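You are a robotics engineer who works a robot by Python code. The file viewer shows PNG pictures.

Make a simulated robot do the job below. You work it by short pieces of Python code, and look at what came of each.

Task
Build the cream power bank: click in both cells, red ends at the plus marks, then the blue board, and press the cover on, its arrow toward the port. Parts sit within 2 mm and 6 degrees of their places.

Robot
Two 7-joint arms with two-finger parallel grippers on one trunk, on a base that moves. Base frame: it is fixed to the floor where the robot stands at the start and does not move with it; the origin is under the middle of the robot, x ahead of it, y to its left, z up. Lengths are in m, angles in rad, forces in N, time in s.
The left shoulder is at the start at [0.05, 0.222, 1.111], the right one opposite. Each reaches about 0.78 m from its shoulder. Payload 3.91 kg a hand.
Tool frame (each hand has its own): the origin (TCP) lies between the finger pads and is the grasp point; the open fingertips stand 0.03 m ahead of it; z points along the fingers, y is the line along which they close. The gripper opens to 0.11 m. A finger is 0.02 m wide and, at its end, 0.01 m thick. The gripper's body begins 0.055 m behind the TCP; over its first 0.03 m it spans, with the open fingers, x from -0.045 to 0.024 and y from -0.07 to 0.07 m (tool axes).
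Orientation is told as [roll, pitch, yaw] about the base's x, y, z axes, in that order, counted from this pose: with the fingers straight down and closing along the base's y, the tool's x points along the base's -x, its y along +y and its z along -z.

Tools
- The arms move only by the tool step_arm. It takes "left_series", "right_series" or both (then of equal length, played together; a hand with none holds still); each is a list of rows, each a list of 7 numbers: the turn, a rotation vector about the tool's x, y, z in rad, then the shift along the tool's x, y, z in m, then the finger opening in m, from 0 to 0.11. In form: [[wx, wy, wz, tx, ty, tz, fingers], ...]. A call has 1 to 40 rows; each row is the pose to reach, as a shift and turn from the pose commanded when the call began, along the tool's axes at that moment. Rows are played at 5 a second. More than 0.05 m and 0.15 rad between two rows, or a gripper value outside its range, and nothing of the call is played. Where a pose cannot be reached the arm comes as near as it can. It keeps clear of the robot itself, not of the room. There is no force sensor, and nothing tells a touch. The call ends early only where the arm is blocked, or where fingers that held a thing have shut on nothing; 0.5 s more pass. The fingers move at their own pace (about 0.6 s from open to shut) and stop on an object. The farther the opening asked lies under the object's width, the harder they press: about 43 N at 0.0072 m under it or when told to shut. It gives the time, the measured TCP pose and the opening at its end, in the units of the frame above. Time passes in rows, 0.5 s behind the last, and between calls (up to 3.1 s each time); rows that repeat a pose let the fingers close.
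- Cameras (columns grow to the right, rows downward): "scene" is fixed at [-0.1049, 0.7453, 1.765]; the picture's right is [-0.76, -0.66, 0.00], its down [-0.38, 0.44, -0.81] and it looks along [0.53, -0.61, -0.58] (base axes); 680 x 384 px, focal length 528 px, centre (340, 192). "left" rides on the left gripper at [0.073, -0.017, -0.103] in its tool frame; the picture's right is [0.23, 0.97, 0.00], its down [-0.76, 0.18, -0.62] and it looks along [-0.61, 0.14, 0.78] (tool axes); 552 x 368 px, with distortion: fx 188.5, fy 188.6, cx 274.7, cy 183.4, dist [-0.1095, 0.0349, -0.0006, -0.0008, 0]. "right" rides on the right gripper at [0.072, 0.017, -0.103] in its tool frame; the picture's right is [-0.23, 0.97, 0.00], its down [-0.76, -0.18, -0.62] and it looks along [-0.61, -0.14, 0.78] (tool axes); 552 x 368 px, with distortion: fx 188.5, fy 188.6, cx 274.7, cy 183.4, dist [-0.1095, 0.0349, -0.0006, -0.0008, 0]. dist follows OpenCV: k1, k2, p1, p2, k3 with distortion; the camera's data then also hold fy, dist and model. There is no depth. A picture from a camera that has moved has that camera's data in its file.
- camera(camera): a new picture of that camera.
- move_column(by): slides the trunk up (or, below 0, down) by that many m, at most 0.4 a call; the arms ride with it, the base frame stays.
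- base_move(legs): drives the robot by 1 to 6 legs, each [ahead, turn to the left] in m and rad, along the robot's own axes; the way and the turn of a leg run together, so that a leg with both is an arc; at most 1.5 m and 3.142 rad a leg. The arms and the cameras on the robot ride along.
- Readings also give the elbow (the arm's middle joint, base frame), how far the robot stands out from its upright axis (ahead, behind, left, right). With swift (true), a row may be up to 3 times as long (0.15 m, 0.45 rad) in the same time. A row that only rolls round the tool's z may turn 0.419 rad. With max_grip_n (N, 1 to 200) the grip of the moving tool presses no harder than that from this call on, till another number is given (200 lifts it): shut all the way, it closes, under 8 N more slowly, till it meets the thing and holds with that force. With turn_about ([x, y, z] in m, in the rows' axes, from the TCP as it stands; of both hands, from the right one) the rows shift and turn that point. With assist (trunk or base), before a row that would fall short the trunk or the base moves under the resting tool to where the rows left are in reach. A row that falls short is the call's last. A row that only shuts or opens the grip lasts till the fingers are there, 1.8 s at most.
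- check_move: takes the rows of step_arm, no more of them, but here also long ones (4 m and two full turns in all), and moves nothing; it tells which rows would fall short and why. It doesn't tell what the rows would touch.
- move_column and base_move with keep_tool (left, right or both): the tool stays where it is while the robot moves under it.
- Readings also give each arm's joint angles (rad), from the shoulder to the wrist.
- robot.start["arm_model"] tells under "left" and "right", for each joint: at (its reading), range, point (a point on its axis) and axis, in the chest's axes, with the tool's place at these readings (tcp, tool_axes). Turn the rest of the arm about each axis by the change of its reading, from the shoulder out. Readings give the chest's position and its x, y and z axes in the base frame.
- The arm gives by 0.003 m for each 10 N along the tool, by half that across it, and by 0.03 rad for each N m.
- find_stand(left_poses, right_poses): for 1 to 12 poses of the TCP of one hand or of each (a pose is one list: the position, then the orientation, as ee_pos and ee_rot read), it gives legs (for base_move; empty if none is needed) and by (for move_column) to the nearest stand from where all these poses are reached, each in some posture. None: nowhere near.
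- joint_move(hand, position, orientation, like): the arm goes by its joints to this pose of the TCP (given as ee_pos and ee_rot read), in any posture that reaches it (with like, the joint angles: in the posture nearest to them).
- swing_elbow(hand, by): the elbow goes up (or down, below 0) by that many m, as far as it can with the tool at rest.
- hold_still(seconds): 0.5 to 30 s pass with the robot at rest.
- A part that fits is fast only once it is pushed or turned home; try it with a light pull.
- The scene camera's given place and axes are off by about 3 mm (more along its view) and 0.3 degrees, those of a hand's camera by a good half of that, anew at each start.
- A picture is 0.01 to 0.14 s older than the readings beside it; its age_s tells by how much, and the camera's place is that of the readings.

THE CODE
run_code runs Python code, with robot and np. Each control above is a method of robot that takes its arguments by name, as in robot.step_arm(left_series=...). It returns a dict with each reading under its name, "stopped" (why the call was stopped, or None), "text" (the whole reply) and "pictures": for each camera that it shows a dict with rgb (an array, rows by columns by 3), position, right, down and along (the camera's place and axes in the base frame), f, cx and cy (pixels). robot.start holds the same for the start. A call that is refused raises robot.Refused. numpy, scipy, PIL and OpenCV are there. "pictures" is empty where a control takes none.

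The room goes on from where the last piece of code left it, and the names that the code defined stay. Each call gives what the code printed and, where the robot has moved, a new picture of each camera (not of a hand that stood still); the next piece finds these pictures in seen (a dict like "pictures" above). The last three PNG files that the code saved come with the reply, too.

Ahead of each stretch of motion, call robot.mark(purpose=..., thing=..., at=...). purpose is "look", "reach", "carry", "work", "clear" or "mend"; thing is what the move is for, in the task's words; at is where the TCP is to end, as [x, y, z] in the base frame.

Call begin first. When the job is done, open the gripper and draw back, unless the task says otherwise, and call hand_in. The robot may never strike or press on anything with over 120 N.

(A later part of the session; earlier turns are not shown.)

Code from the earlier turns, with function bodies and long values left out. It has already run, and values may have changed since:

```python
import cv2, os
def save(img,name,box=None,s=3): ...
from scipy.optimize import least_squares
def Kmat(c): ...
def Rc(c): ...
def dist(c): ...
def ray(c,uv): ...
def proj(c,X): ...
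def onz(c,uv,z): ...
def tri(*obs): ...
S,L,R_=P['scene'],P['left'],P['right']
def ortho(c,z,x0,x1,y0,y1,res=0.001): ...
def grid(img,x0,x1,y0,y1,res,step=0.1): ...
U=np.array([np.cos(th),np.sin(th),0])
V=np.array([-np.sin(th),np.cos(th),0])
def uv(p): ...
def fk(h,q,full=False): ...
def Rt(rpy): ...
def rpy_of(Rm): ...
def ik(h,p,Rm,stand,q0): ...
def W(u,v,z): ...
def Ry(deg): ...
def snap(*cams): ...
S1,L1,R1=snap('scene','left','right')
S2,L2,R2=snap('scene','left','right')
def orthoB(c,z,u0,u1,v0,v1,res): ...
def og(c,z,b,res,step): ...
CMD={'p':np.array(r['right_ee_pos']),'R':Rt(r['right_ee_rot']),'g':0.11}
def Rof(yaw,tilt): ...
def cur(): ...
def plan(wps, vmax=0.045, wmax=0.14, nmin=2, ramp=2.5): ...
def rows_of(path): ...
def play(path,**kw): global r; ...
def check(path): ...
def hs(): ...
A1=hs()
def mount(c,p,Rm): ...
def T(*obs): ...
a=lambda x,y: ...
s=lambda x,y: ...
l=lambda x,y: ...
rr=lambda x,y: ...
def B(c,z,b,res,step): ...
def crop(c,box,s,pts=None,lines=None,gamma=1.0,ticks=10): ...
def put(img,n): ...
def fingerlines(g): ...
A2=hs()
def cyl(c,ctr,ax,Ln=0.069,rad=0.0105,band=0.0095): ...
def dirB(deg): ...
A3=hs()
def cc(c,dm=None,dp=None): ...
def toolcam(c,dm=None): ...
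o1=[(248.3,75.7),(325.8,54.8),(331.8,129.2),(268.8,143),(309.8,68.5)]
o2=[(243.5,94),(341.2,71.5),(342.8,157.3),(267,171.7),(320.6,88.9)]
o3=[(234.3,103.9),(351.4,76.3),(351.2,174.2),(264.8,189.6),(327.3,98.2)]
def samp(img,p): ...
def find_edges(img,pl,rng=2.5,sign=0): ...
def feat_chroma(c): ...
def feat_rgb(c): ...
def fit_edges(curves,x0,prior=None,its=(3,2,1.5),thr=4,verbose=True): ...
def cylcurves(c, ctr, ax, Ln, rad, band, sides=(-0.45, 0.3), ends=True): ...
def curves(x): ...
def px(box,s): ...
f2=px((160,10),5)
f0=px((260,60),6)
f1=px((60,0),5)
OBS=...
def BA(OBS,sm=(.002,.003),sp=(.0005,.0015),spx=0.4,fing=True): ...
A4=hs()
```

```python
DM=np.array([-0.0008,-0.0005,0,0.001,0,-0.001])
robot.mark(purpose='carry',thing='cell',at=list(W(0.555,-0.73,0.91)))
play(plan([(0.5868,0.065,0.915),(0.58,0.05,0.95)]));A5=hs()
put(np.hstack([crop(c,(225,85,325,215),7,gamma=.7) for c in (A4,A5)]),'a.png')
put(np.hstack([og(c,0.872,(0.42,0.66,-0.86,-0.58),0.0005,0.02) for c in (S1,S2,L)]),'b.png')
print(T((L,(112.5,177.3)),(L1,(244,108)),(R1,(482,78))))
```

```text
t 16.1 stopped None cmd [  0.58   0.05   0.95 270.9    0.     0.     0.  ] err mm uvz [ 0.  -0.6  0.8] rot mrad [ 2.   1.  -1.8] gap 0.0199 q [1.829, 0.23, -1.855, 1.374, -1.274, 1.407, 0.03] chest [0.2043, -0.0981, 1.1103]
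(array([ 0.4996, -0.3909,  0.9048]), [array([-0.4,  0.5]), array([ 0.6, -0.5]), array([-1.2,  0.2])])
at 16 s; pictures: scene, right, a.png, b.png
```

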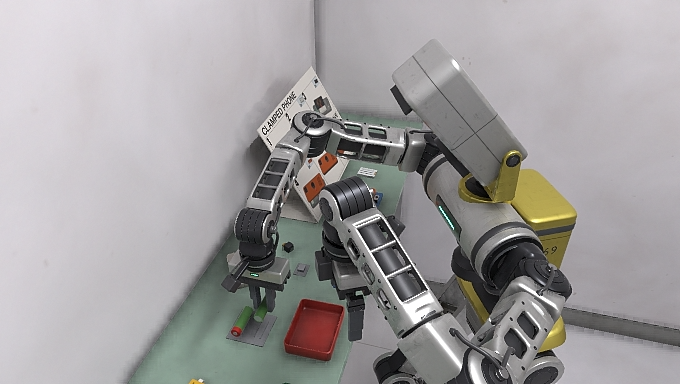

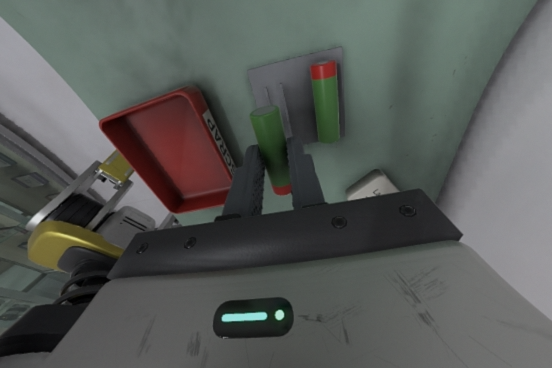

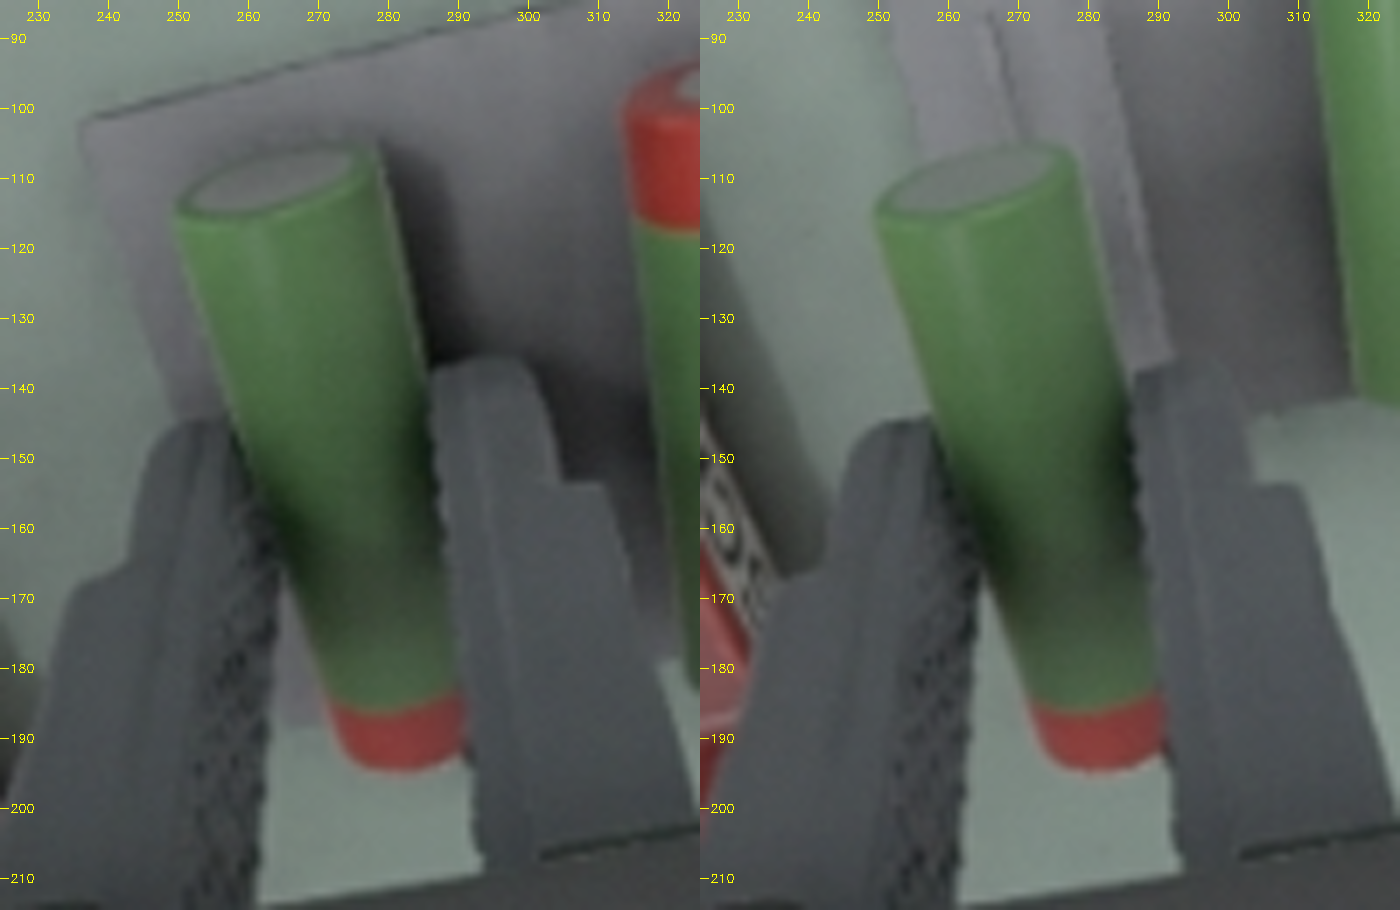

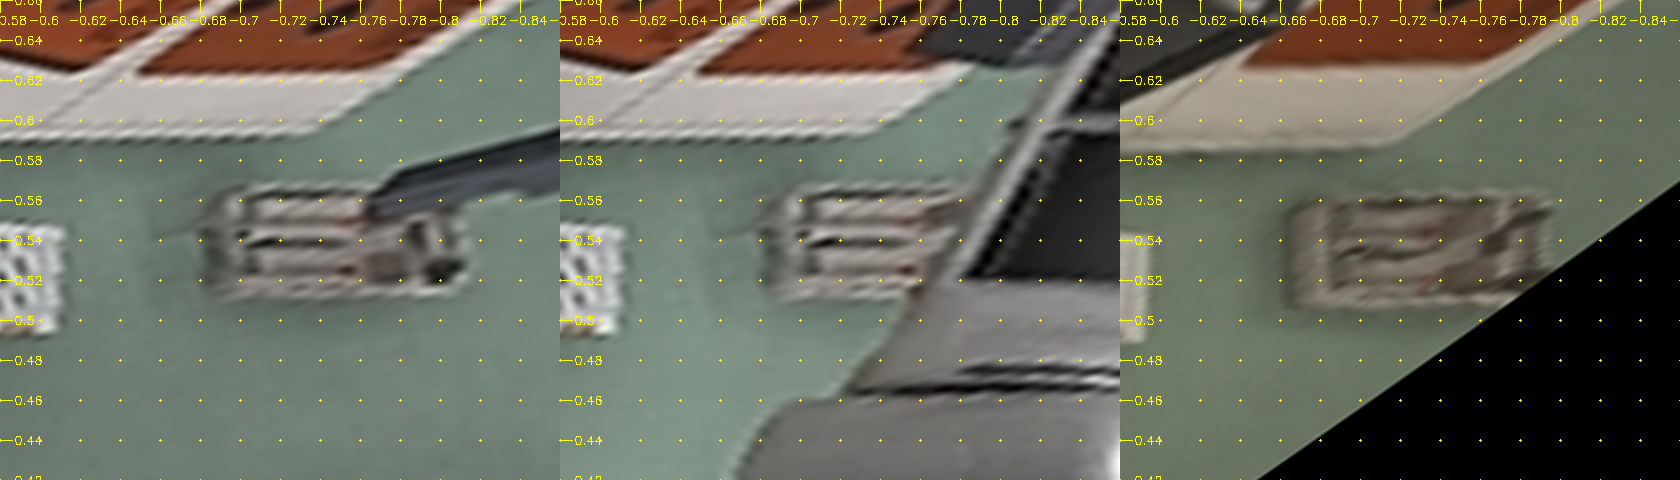

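```python
path=plan([(0.55,-0.12,0.98),(0.53,-0.42,0.98),(0.505,-0.62,0.962),(0.485,-0.74,0.935)]);print(len(path));check(path)
play(path);C1=hs()
put(crop(C1,(230,50,400,220),8,gamma=.7),'a.png')
put(og(cc(C1),0.872,(0.49,0.60,-0.82,-0.66),0.0001,0.01),'b.png')
```

```text
21
every row is in reach
t 21.0 stopped stopped in row 21 (right hand): the held thing left the tool; the commanded pose is now the measured one cmd [  0.485  -0.74    0.935 270.9     0.      0.      0.   ] err mm uvz [-1.6  0.5 -1.2] rot mrad [ 0.  -1.  -1.8] gap 0.0 q [1.58, 2.452, -1.524, 1.585, -1.576, 1.625, -1.922] chest [0.2043, -0.0981, 1.1104]
time_s: 21.0
left_ee_pos: [0.273, 0.2986, 1.1318]
left_ee_rot: [0.0, 0.002, 0.951]
left_finger_gap: 0.1101
left_joint angles: [1.902, 0.759, -1.243, 1.866, -1.141, 2.011, -1.895]
left_elbow: [0.022, 0.3569, 1.1907]
right_ee_pos: [0.7424, -0.4789, 0.9338]
right_ee_rot: [0.001, 0.0, -1.138]
right_finger_gap: 0.0
right_joint angles: [1.58, 2.452, -1.524, 1.585, -1.576, 1.625, -1.922]
right_elbow: [0.4553, -0.4846, 1.1092]
right joints allow a turn about the tool's z of: [4.887, -1.047]
trunk travel left (down, up): [-0.353, 0.13]
robot x, y, heading: [0.206, -0.097, 0.95]
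stands out: [0.409, 0.293, 0.481, 0.708]
chest position: [0.2043, -0.0981, 1.1104]
chest axes: [[0.5814, 0.8136, 0.0], [-0.8136, 0.5814, 0.0001], [0.0, -0.0001, 1.0]]
stopped in row 21 (right hand): the held thing left the tool; the commanded pose is now the measured one
at 21 s; pictures: scene, right, a.png, b.png
```

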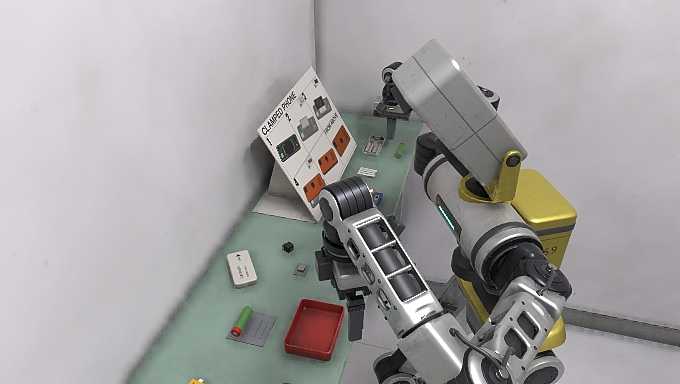

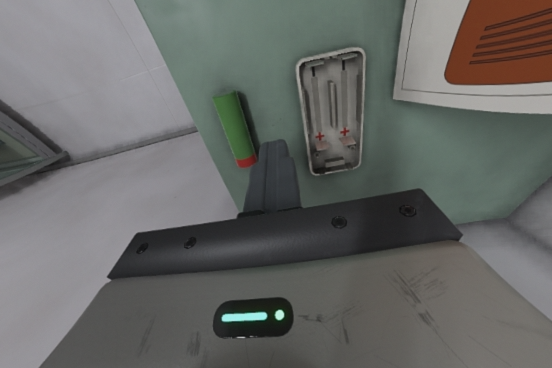

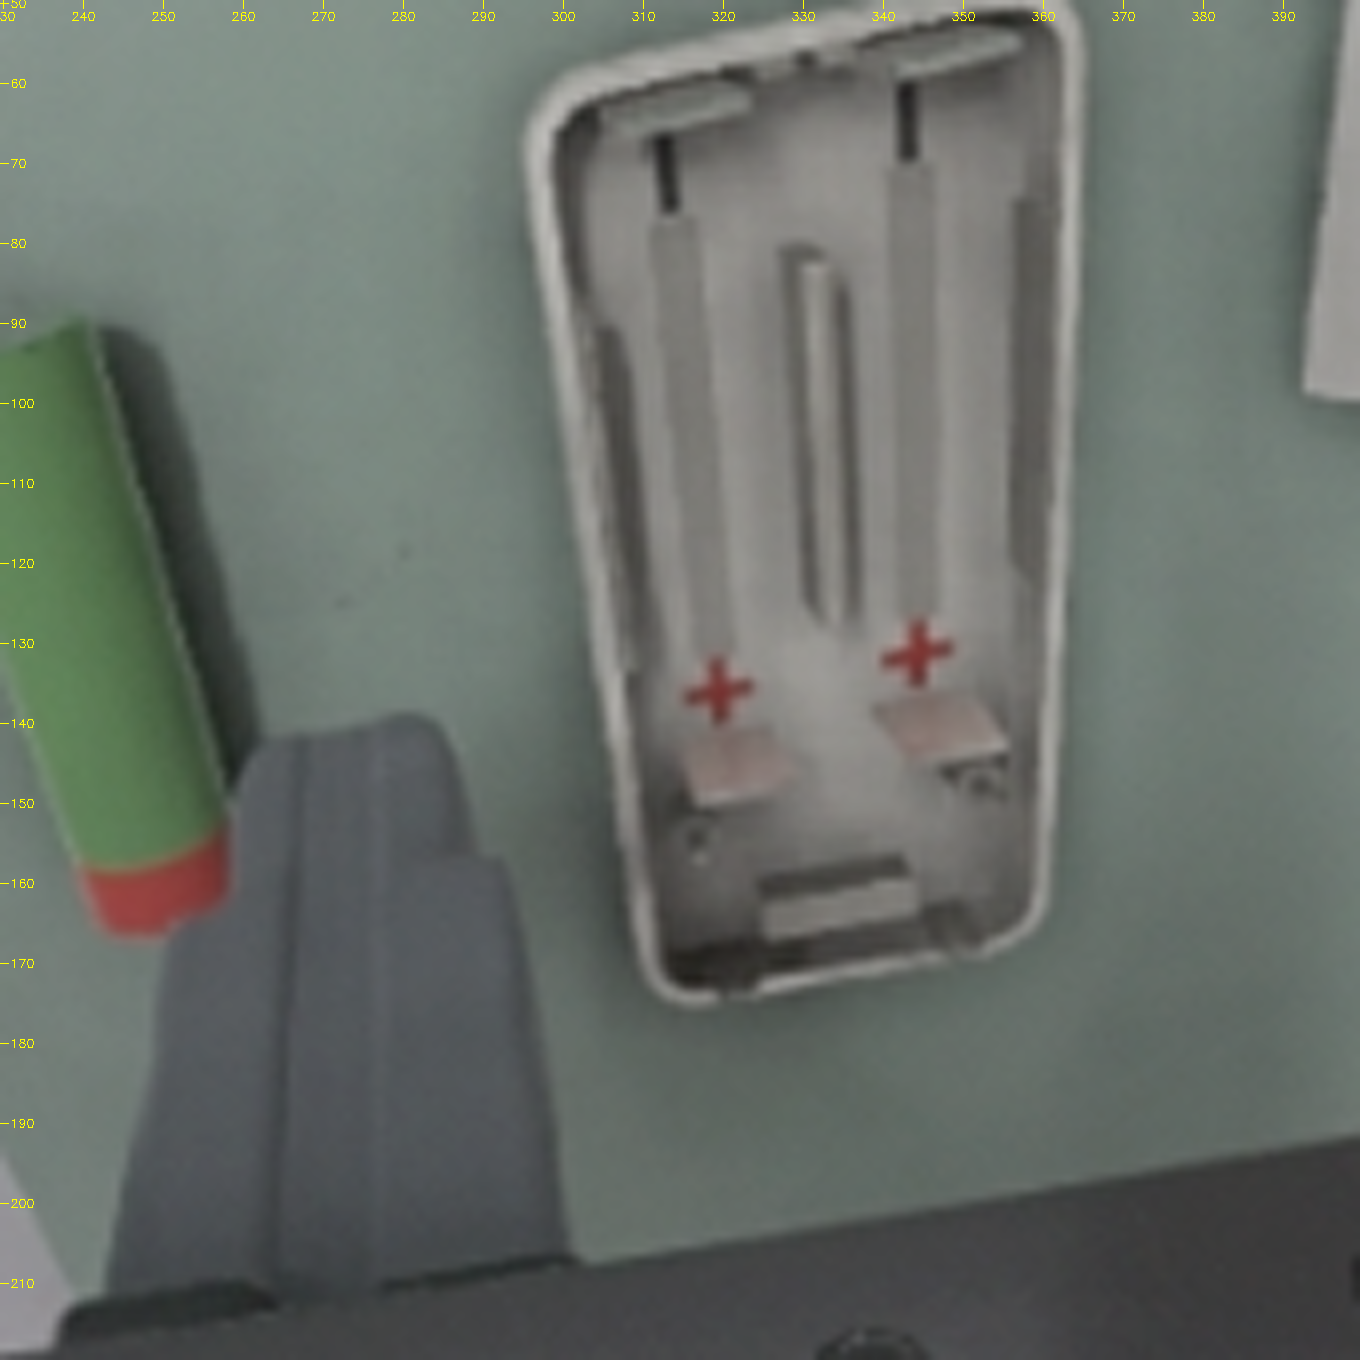

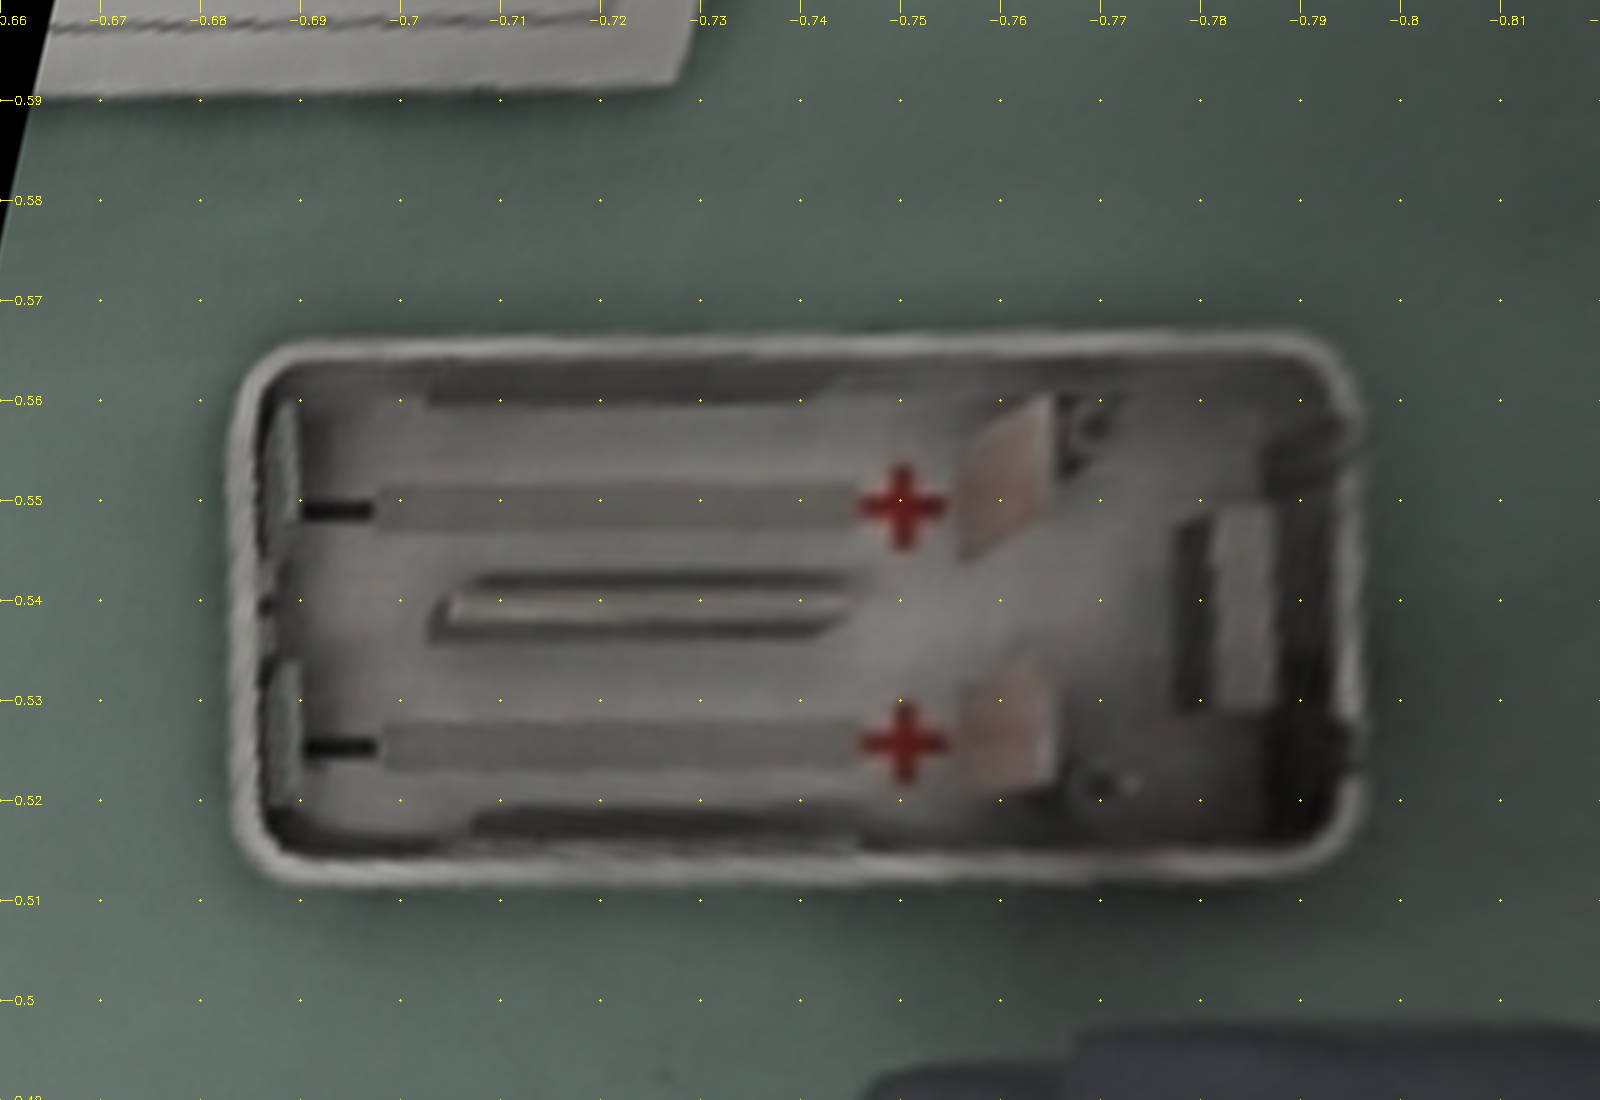

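```python
C1b=hs()
put(np.hstack([crop(c,(190,70,290,190),6,gamma=.7) for c in (C1,seen['right'],C1b)]),'a.png')
print(mount(C1,C1['cp'],C1['cR']),mount(C1b,C1b['cp'],C1b['cR']),mount(A4,A4['cp'],A4['cR']),mount(A5,A5['cp'],A5['cR']),sep='\n')
put(og(cc(C1b),0.871,(0.39,0.60,-0.82,-0.62),0.0002,0.01),'b.png')
# where did the cell sit in the hand?
F5=feat_chroma(A5)
def curves(x):
    k=cylcurves(toolcam(A5),x[:3]*1e-3,np.array([-1,x[3],x[4]]),x[5]*1e-3,0.0105,x[6]*1e-3,sides=(-.45,-.2));return [(F5,k[n]) for n in ('band','plus','minus','s1','s-1')]
x,sd,E=fit_edges(curves,[0,0,26,0,0,70,10],prior=lambda x:np.array([x[4]/0.003,(x[5]-70)/0.2]));print(x.round(3),sd.round(2))
```

```text
(array([ 0.0734,  0.0152, -0.1028]), [[-0.2291, 0.9733, 0.0012], [-0.7616, -0.1784, -0.6231], [-0.6062, -0.1437, 0.7822]])
(array([ 0.073 ,  0.0151, -0.1025]), [[-0.2288, 0.9734, 0.0014], [-0.7615, -0.1781, -0.6231], [-0.6063, -0.1438, 0.7821]])
(array([ 0.0717,  0.0176, -0.1034]), [[-0.2282, 0.9736, 0.0025], [-0.7608, -0.1768, -0.6245], [-0.6077, -0.1445, 0.7809]])
(array([ 0.0708,  0.0171, -0.1011]), [[-0.2273, 0.9738, 0.0008], [-0.7616, -0.1772, -0.6234], [-0.6069, -0.1423, 0.7819]])
rms 0.37
[-0.294 -0.318 28.002 -0.004 -0.001 70.131  9.118] [0.56 0.36 1.07 0.01 0.   0.4  0.61]
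at 22 s; pictures: a.png, b.png
```

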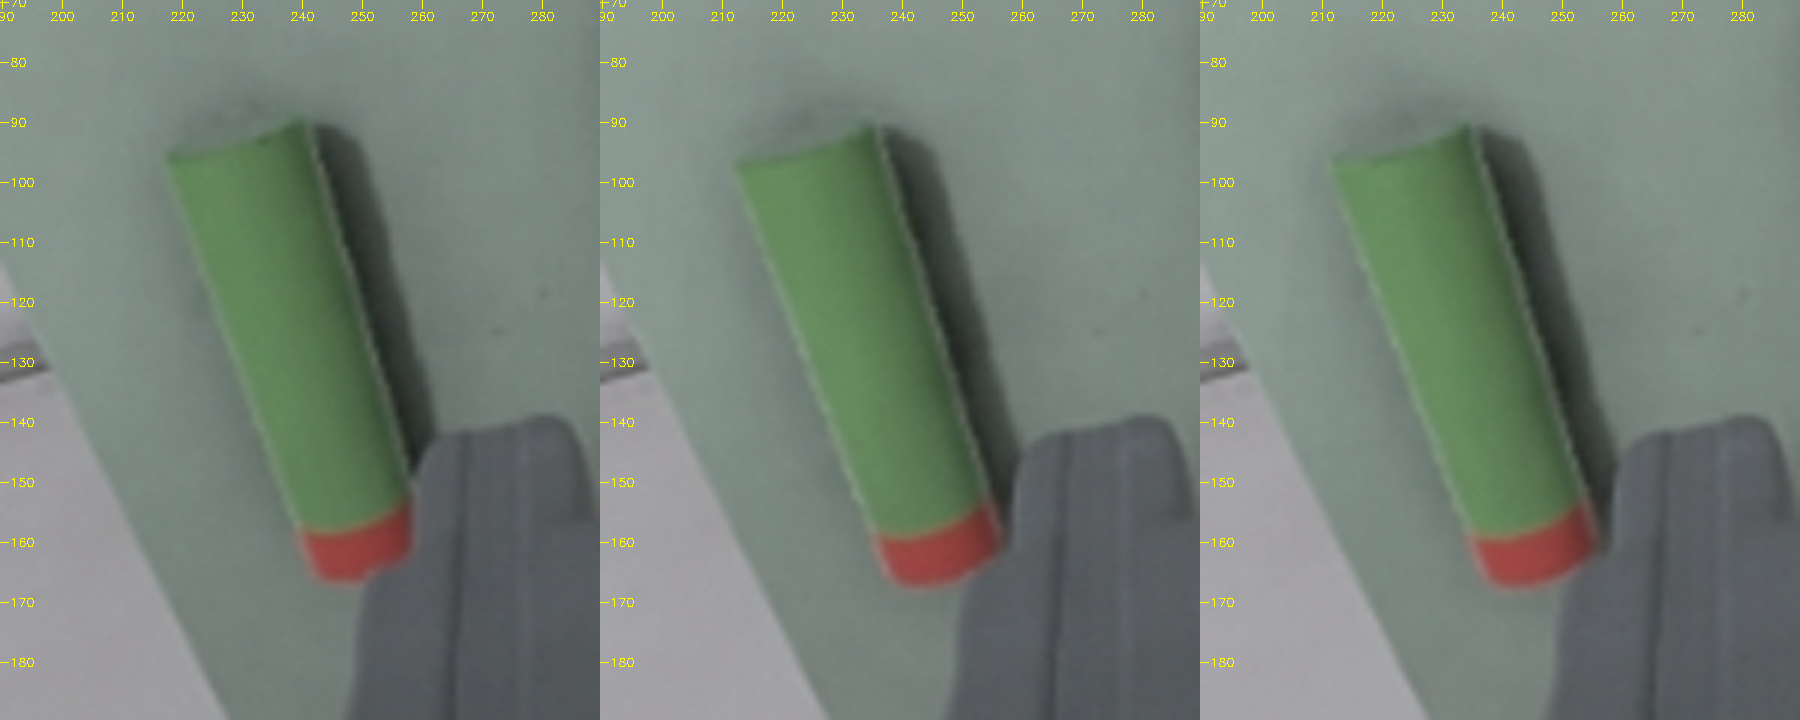

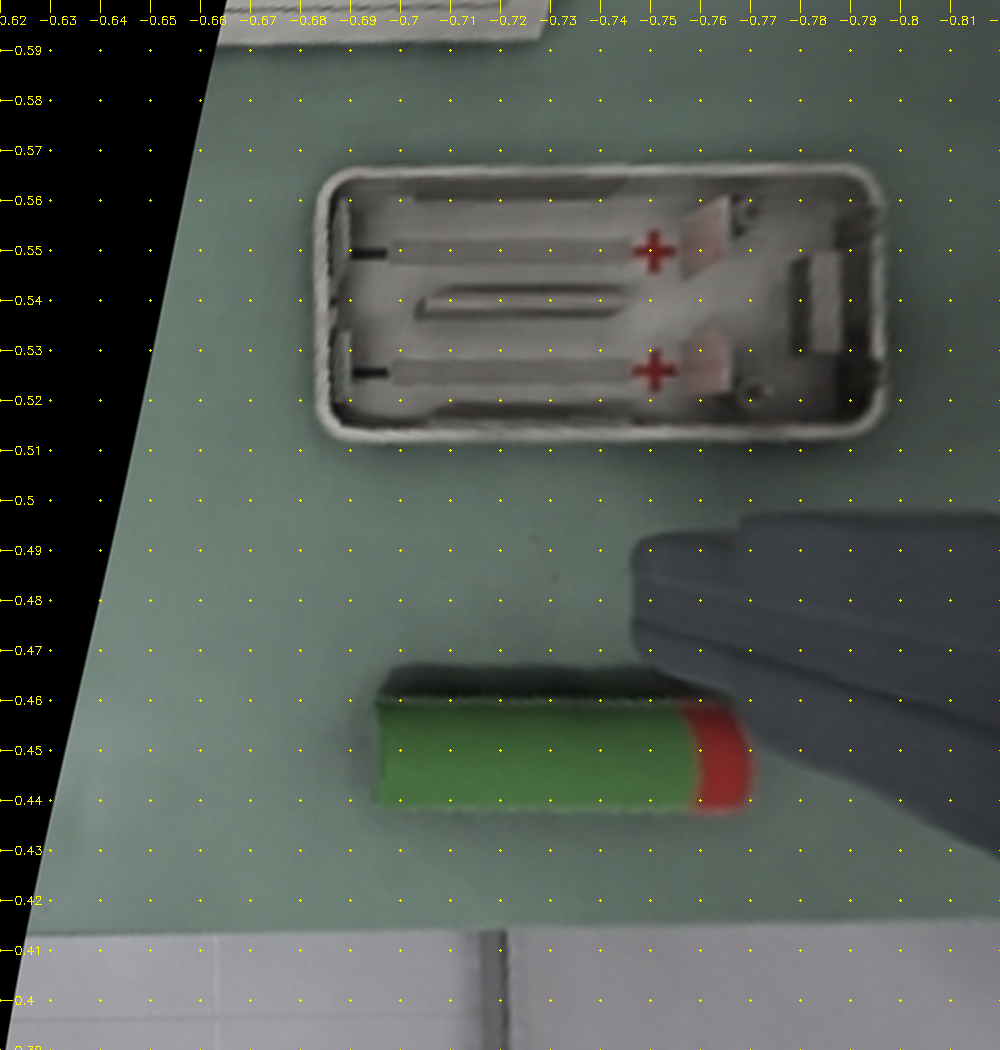

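```python
CMD['p']=CMD['p']+W(-0.00165,0.0007,-0.0009)
C2=hs()
def fitcell(c,x0,prior,names=('band','plus','minus','s1','s-1'),sides=(-.45,.3),its=(4,3,2)):
    F=feat_chroma(c)
    def curves(x):
        k=cylcurves(c,W(*x[:3]*1e-3),dirB(x[3])+np.array([0,0,x[4]]),0.070,0.0105,0.0093,sides=sides);return [(F,k[n]) for n in names]
    x,sd,E=fit_edges(curves,x0,prior=prior,its=its);print(x.round(2),sd.round(2));return x
C1b['cp']=C2['cp']
for c in (C1b,C2): x=fitcell(cc(c),[448,-730,869,270,0],lambda x:np.array([x[4]/0.001]))
print(T((R2,(107,237)),(S,(269.3,141.5)))),print(T((R2,(186.7,85.5)),(L1,(308,111.5))))
put(np.hstack([crop(R2,(60,170,160,290),7),crop(S,(245,105,315,175),12)]),'a.png')
put(crop(S,(340,160,420,240),10),'b.png')
path=plan([(0.448,-0.730,0.925,180,0.088)]);print(len(path));check(path)
```

```text
rms 0.27
[ 446.95 -728.84  868.11  269.28    0.  ] [0.32 0.38 0.91 0.56 0.  ]
rms 0.29
[ 447.02 -728.79  868.18  269.37    0.  ] [0.32 0.4  0.93 0.56 0.  ]
(array([ 0.7111, -0.3226,  1.094 ]), [array([-0.4,  0.2]), array([0. , 0.2])])
(array([ 0.5798, -0.3079,  0.8759]), [array([-0.2,  0.5]), array([-0.2, -0.4])])
14
every row is in reach
at 22 s; pictures: scene, a.png, b.png
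```

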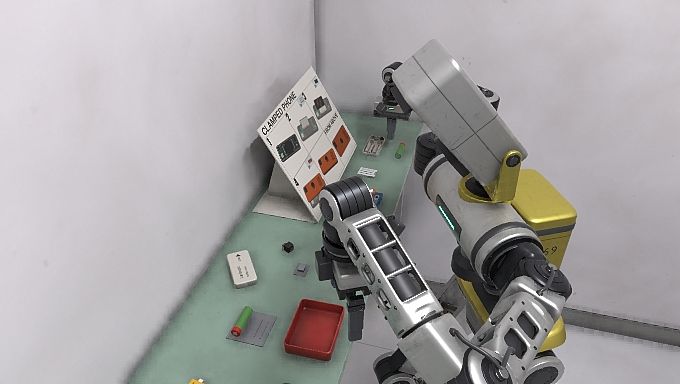

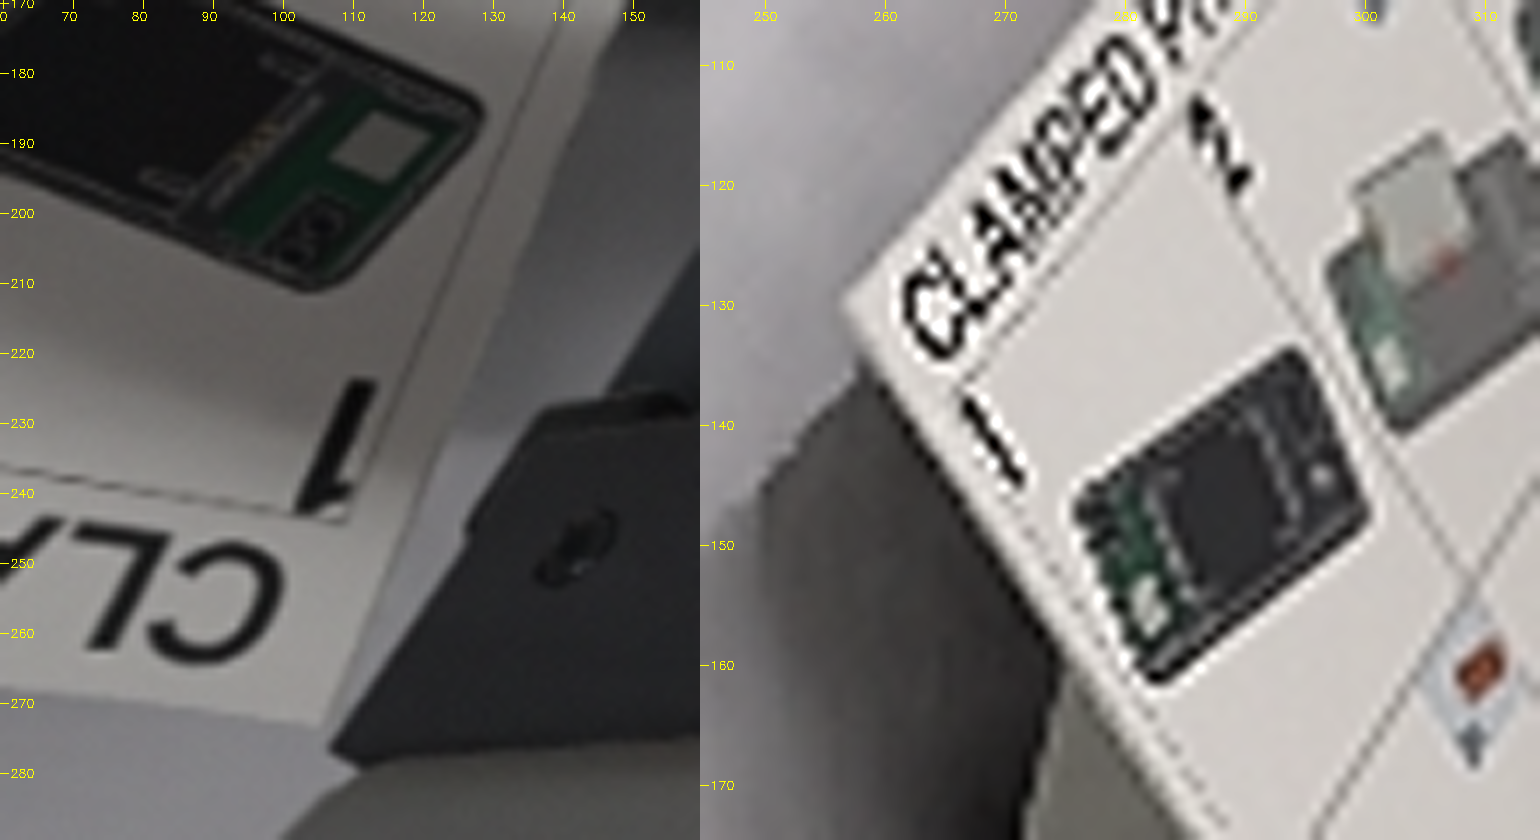

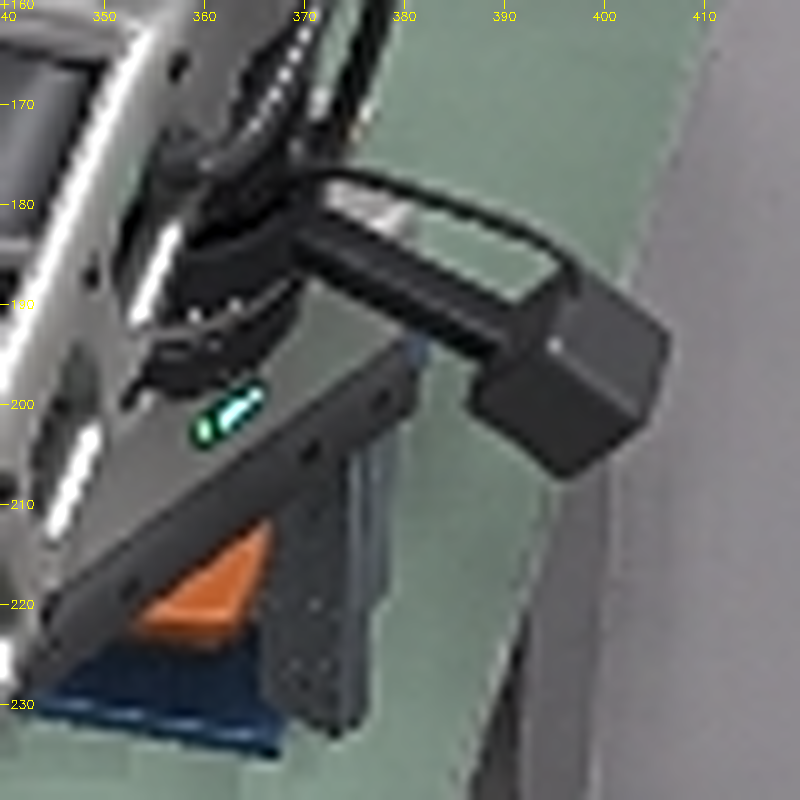

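```python
robot.mark(purpose='mend',thing='cell',at=list(W(0.447,-0.729,0.899)))
play(plan([(0.447,-0.7288,0.92,179.4,0.086)]));C3=hs()
print(mount(C3,C3['cp'],C3['cR']))
put(np.vstack([og(cc(c),0.868,(0.39,0.60,-0.83,-0.62),0.0003,0.01) for c in (C2,C3)]),'b.png')
put(crop(C3,(180,0,400,190),7,gamma=.7),'a.png')
```

```text
t 24.6 stopped None cmd [  0.447   -0.7288   0.92   179.4      0.086    0.       0.    ] err mm uvz [ 0.8 -0.3  0.6] rot mrad [-4.   1.1 -4.8] gap 0.0843 q [2.012, 2.56, -1.47, 1.705, -1.913, 1.95, -0.396] chest [0.2044, -0.098, 1.1102]
(array([ 0.0733,  0.0173, -0.1037]), [[-0.2308, 0.9731, -0.0021], [-0.7592, -0.1814, -0.6251], [-0.6086, -0.1426, 0.7806]])
at 25 s; pictures: scene, right, b.png, a.png
```

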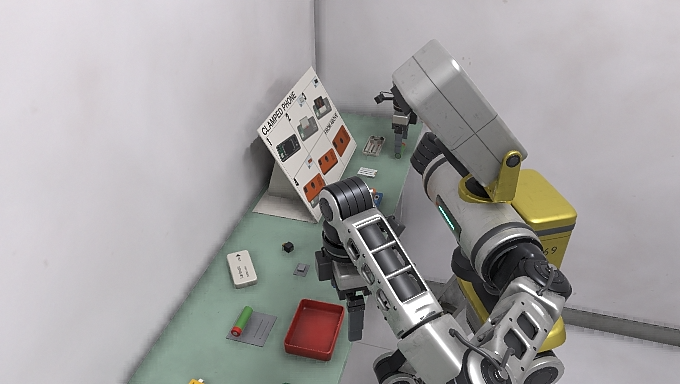

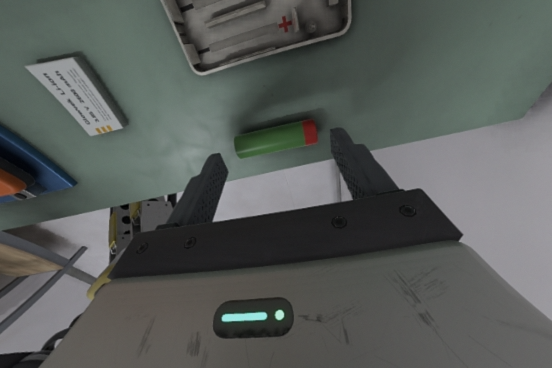

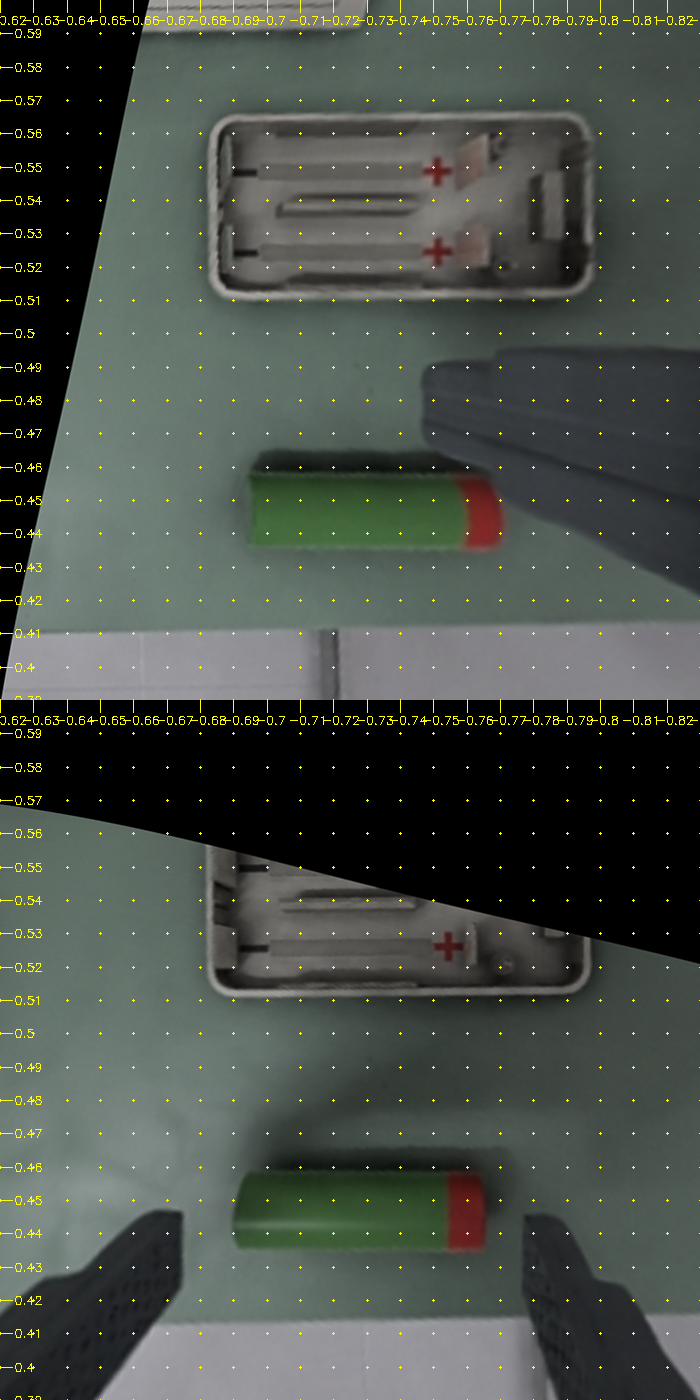

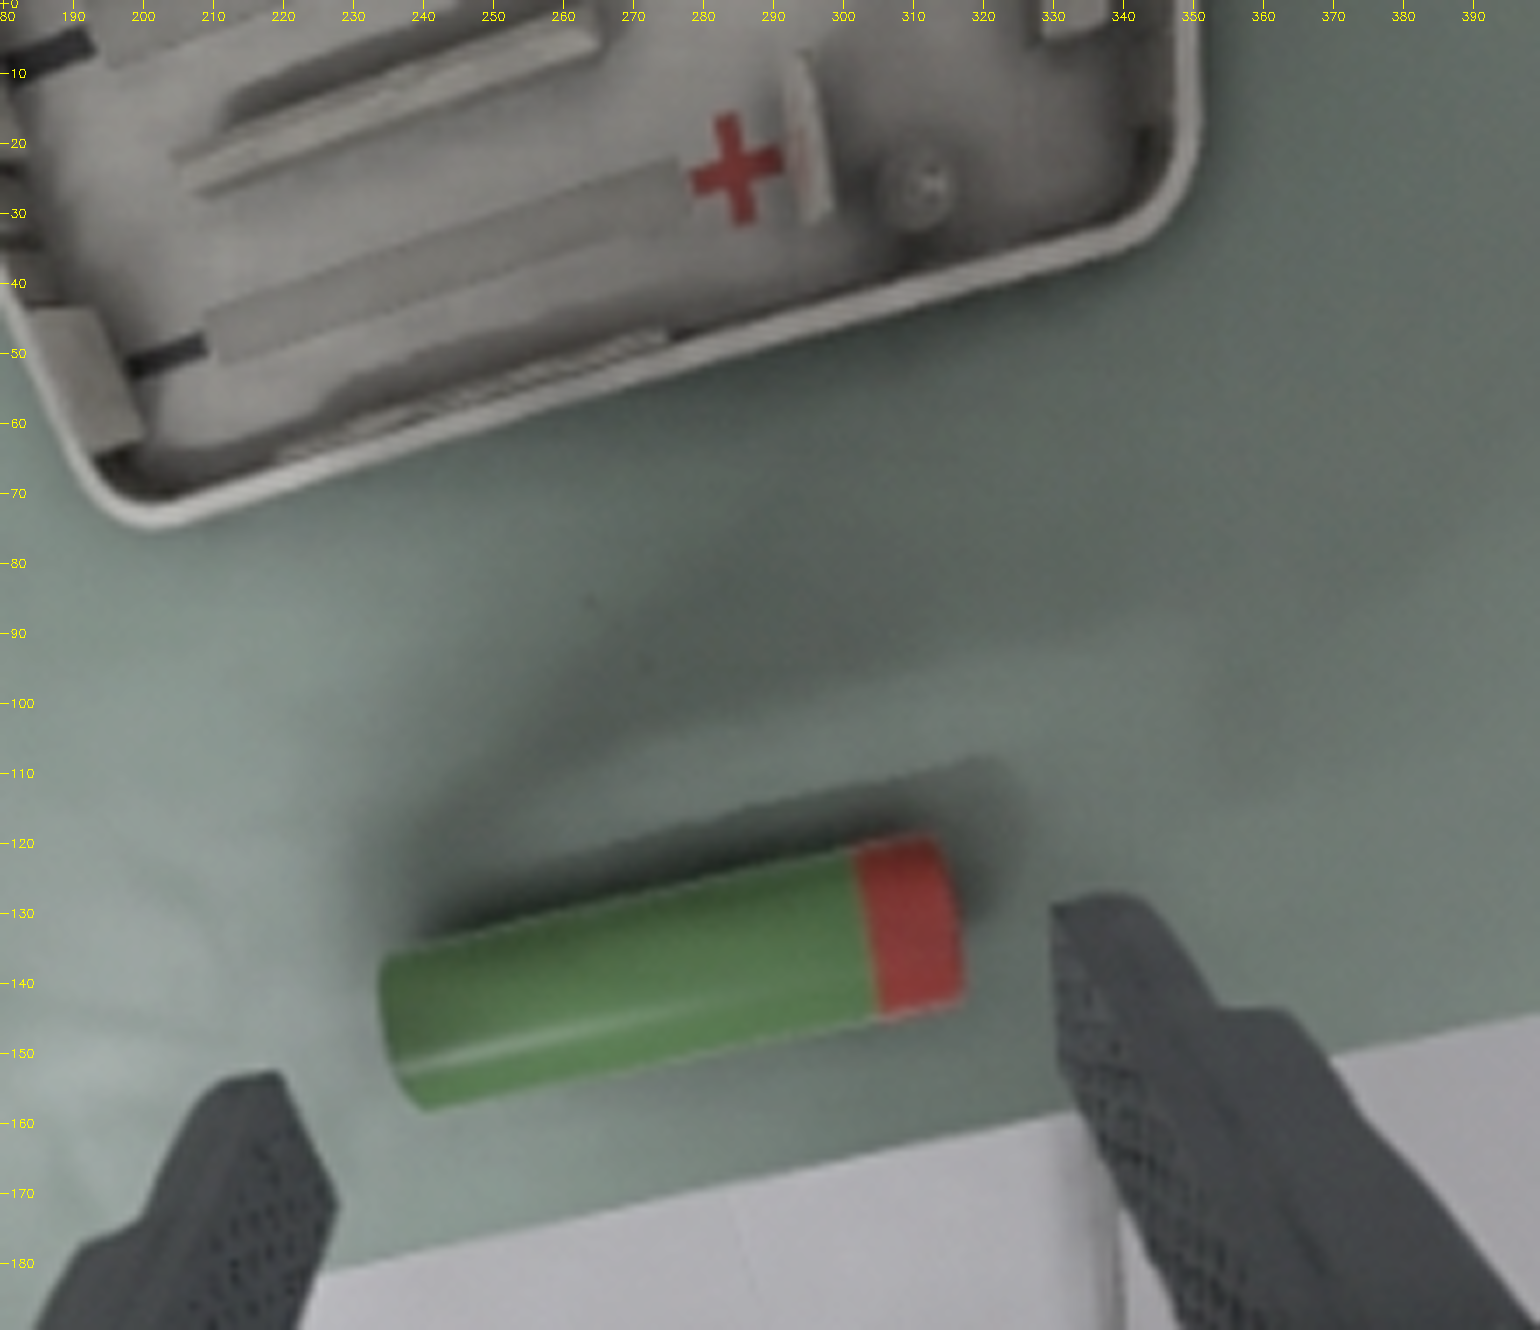

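```python
def crop(c,box,s,pts=None,lines=None,gamma=1.0,ticks=10,auto=False):
    img=c['rgb'][box[1]:box[3],box[0]:box[2]].astype(np.float32)/255
    if auto: lo,hi=np.percentile(img,[0.3,99.9]);img=(img-lo)/(hi-lo)
    img=cv2.resize(img,None,fx=s,fy=s,interpolation=cv2.INTER_LANCZOS4)
    img=np.ascontiguousarray((np.clip(img,0,1)**gamma*255).astype(np.uint8))
    f=lambda p:((p[0]-box[0]+.5)*s-.5,(p[1]-box[1]+.5)*s-.5)
    I=lambda p:tuple(int(round(x*16)) for x in f(p))
    if ticks:
        for x in range(-(-box[0]//ticks)*ticks,box[2],ticks):
            X=int(f((x,0))[0]);cv2.line(img,(X,0),(X,8),(255,255,0),1);cv2.putText(img,str(x),(X-12,20),0,0.4,(255,255,0),1)
        for y in range(-(-box[1]//ticks)*ticks,box[3],ticks):
            Y=int(f((0,y))[1]);cv2.line(img,(0,Y),(8,Y),(255,255,0),1);cv2.putText(img,str(y),(10,Y+4),0,0.4,(255,255,0),1)
    if pts is not None:
        for p in pts: cv2.circle(img,I(p),40,(0,255,255),-1,cv2.LINE_AA,4)
    if lines is not None:
        for ln in lines: cv2.polylines(img,[np.array([I(p) for p in ln],np.int32)],False,(0,255,255),1,cv2.LINE_AA,4)
    return img
put(crop(C2,(285,40,375,180),11,auto=True),'a.png')
put(crop(C3,(155,0,360,85),9,auto=True),'b.png')
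x=fitcell(cc(C3),[447,-729,868,269.5,0],lambda x:np.array([x[4]/0.001]),sides=(-.45,.3))
```

```text
rms 0.38
[ 447.49 -728.54  868.32  269.58    0.  ] [0.61 0.28 1.27 0.65 0.  ]
at 25 s; pictures: a.png, b.png
```

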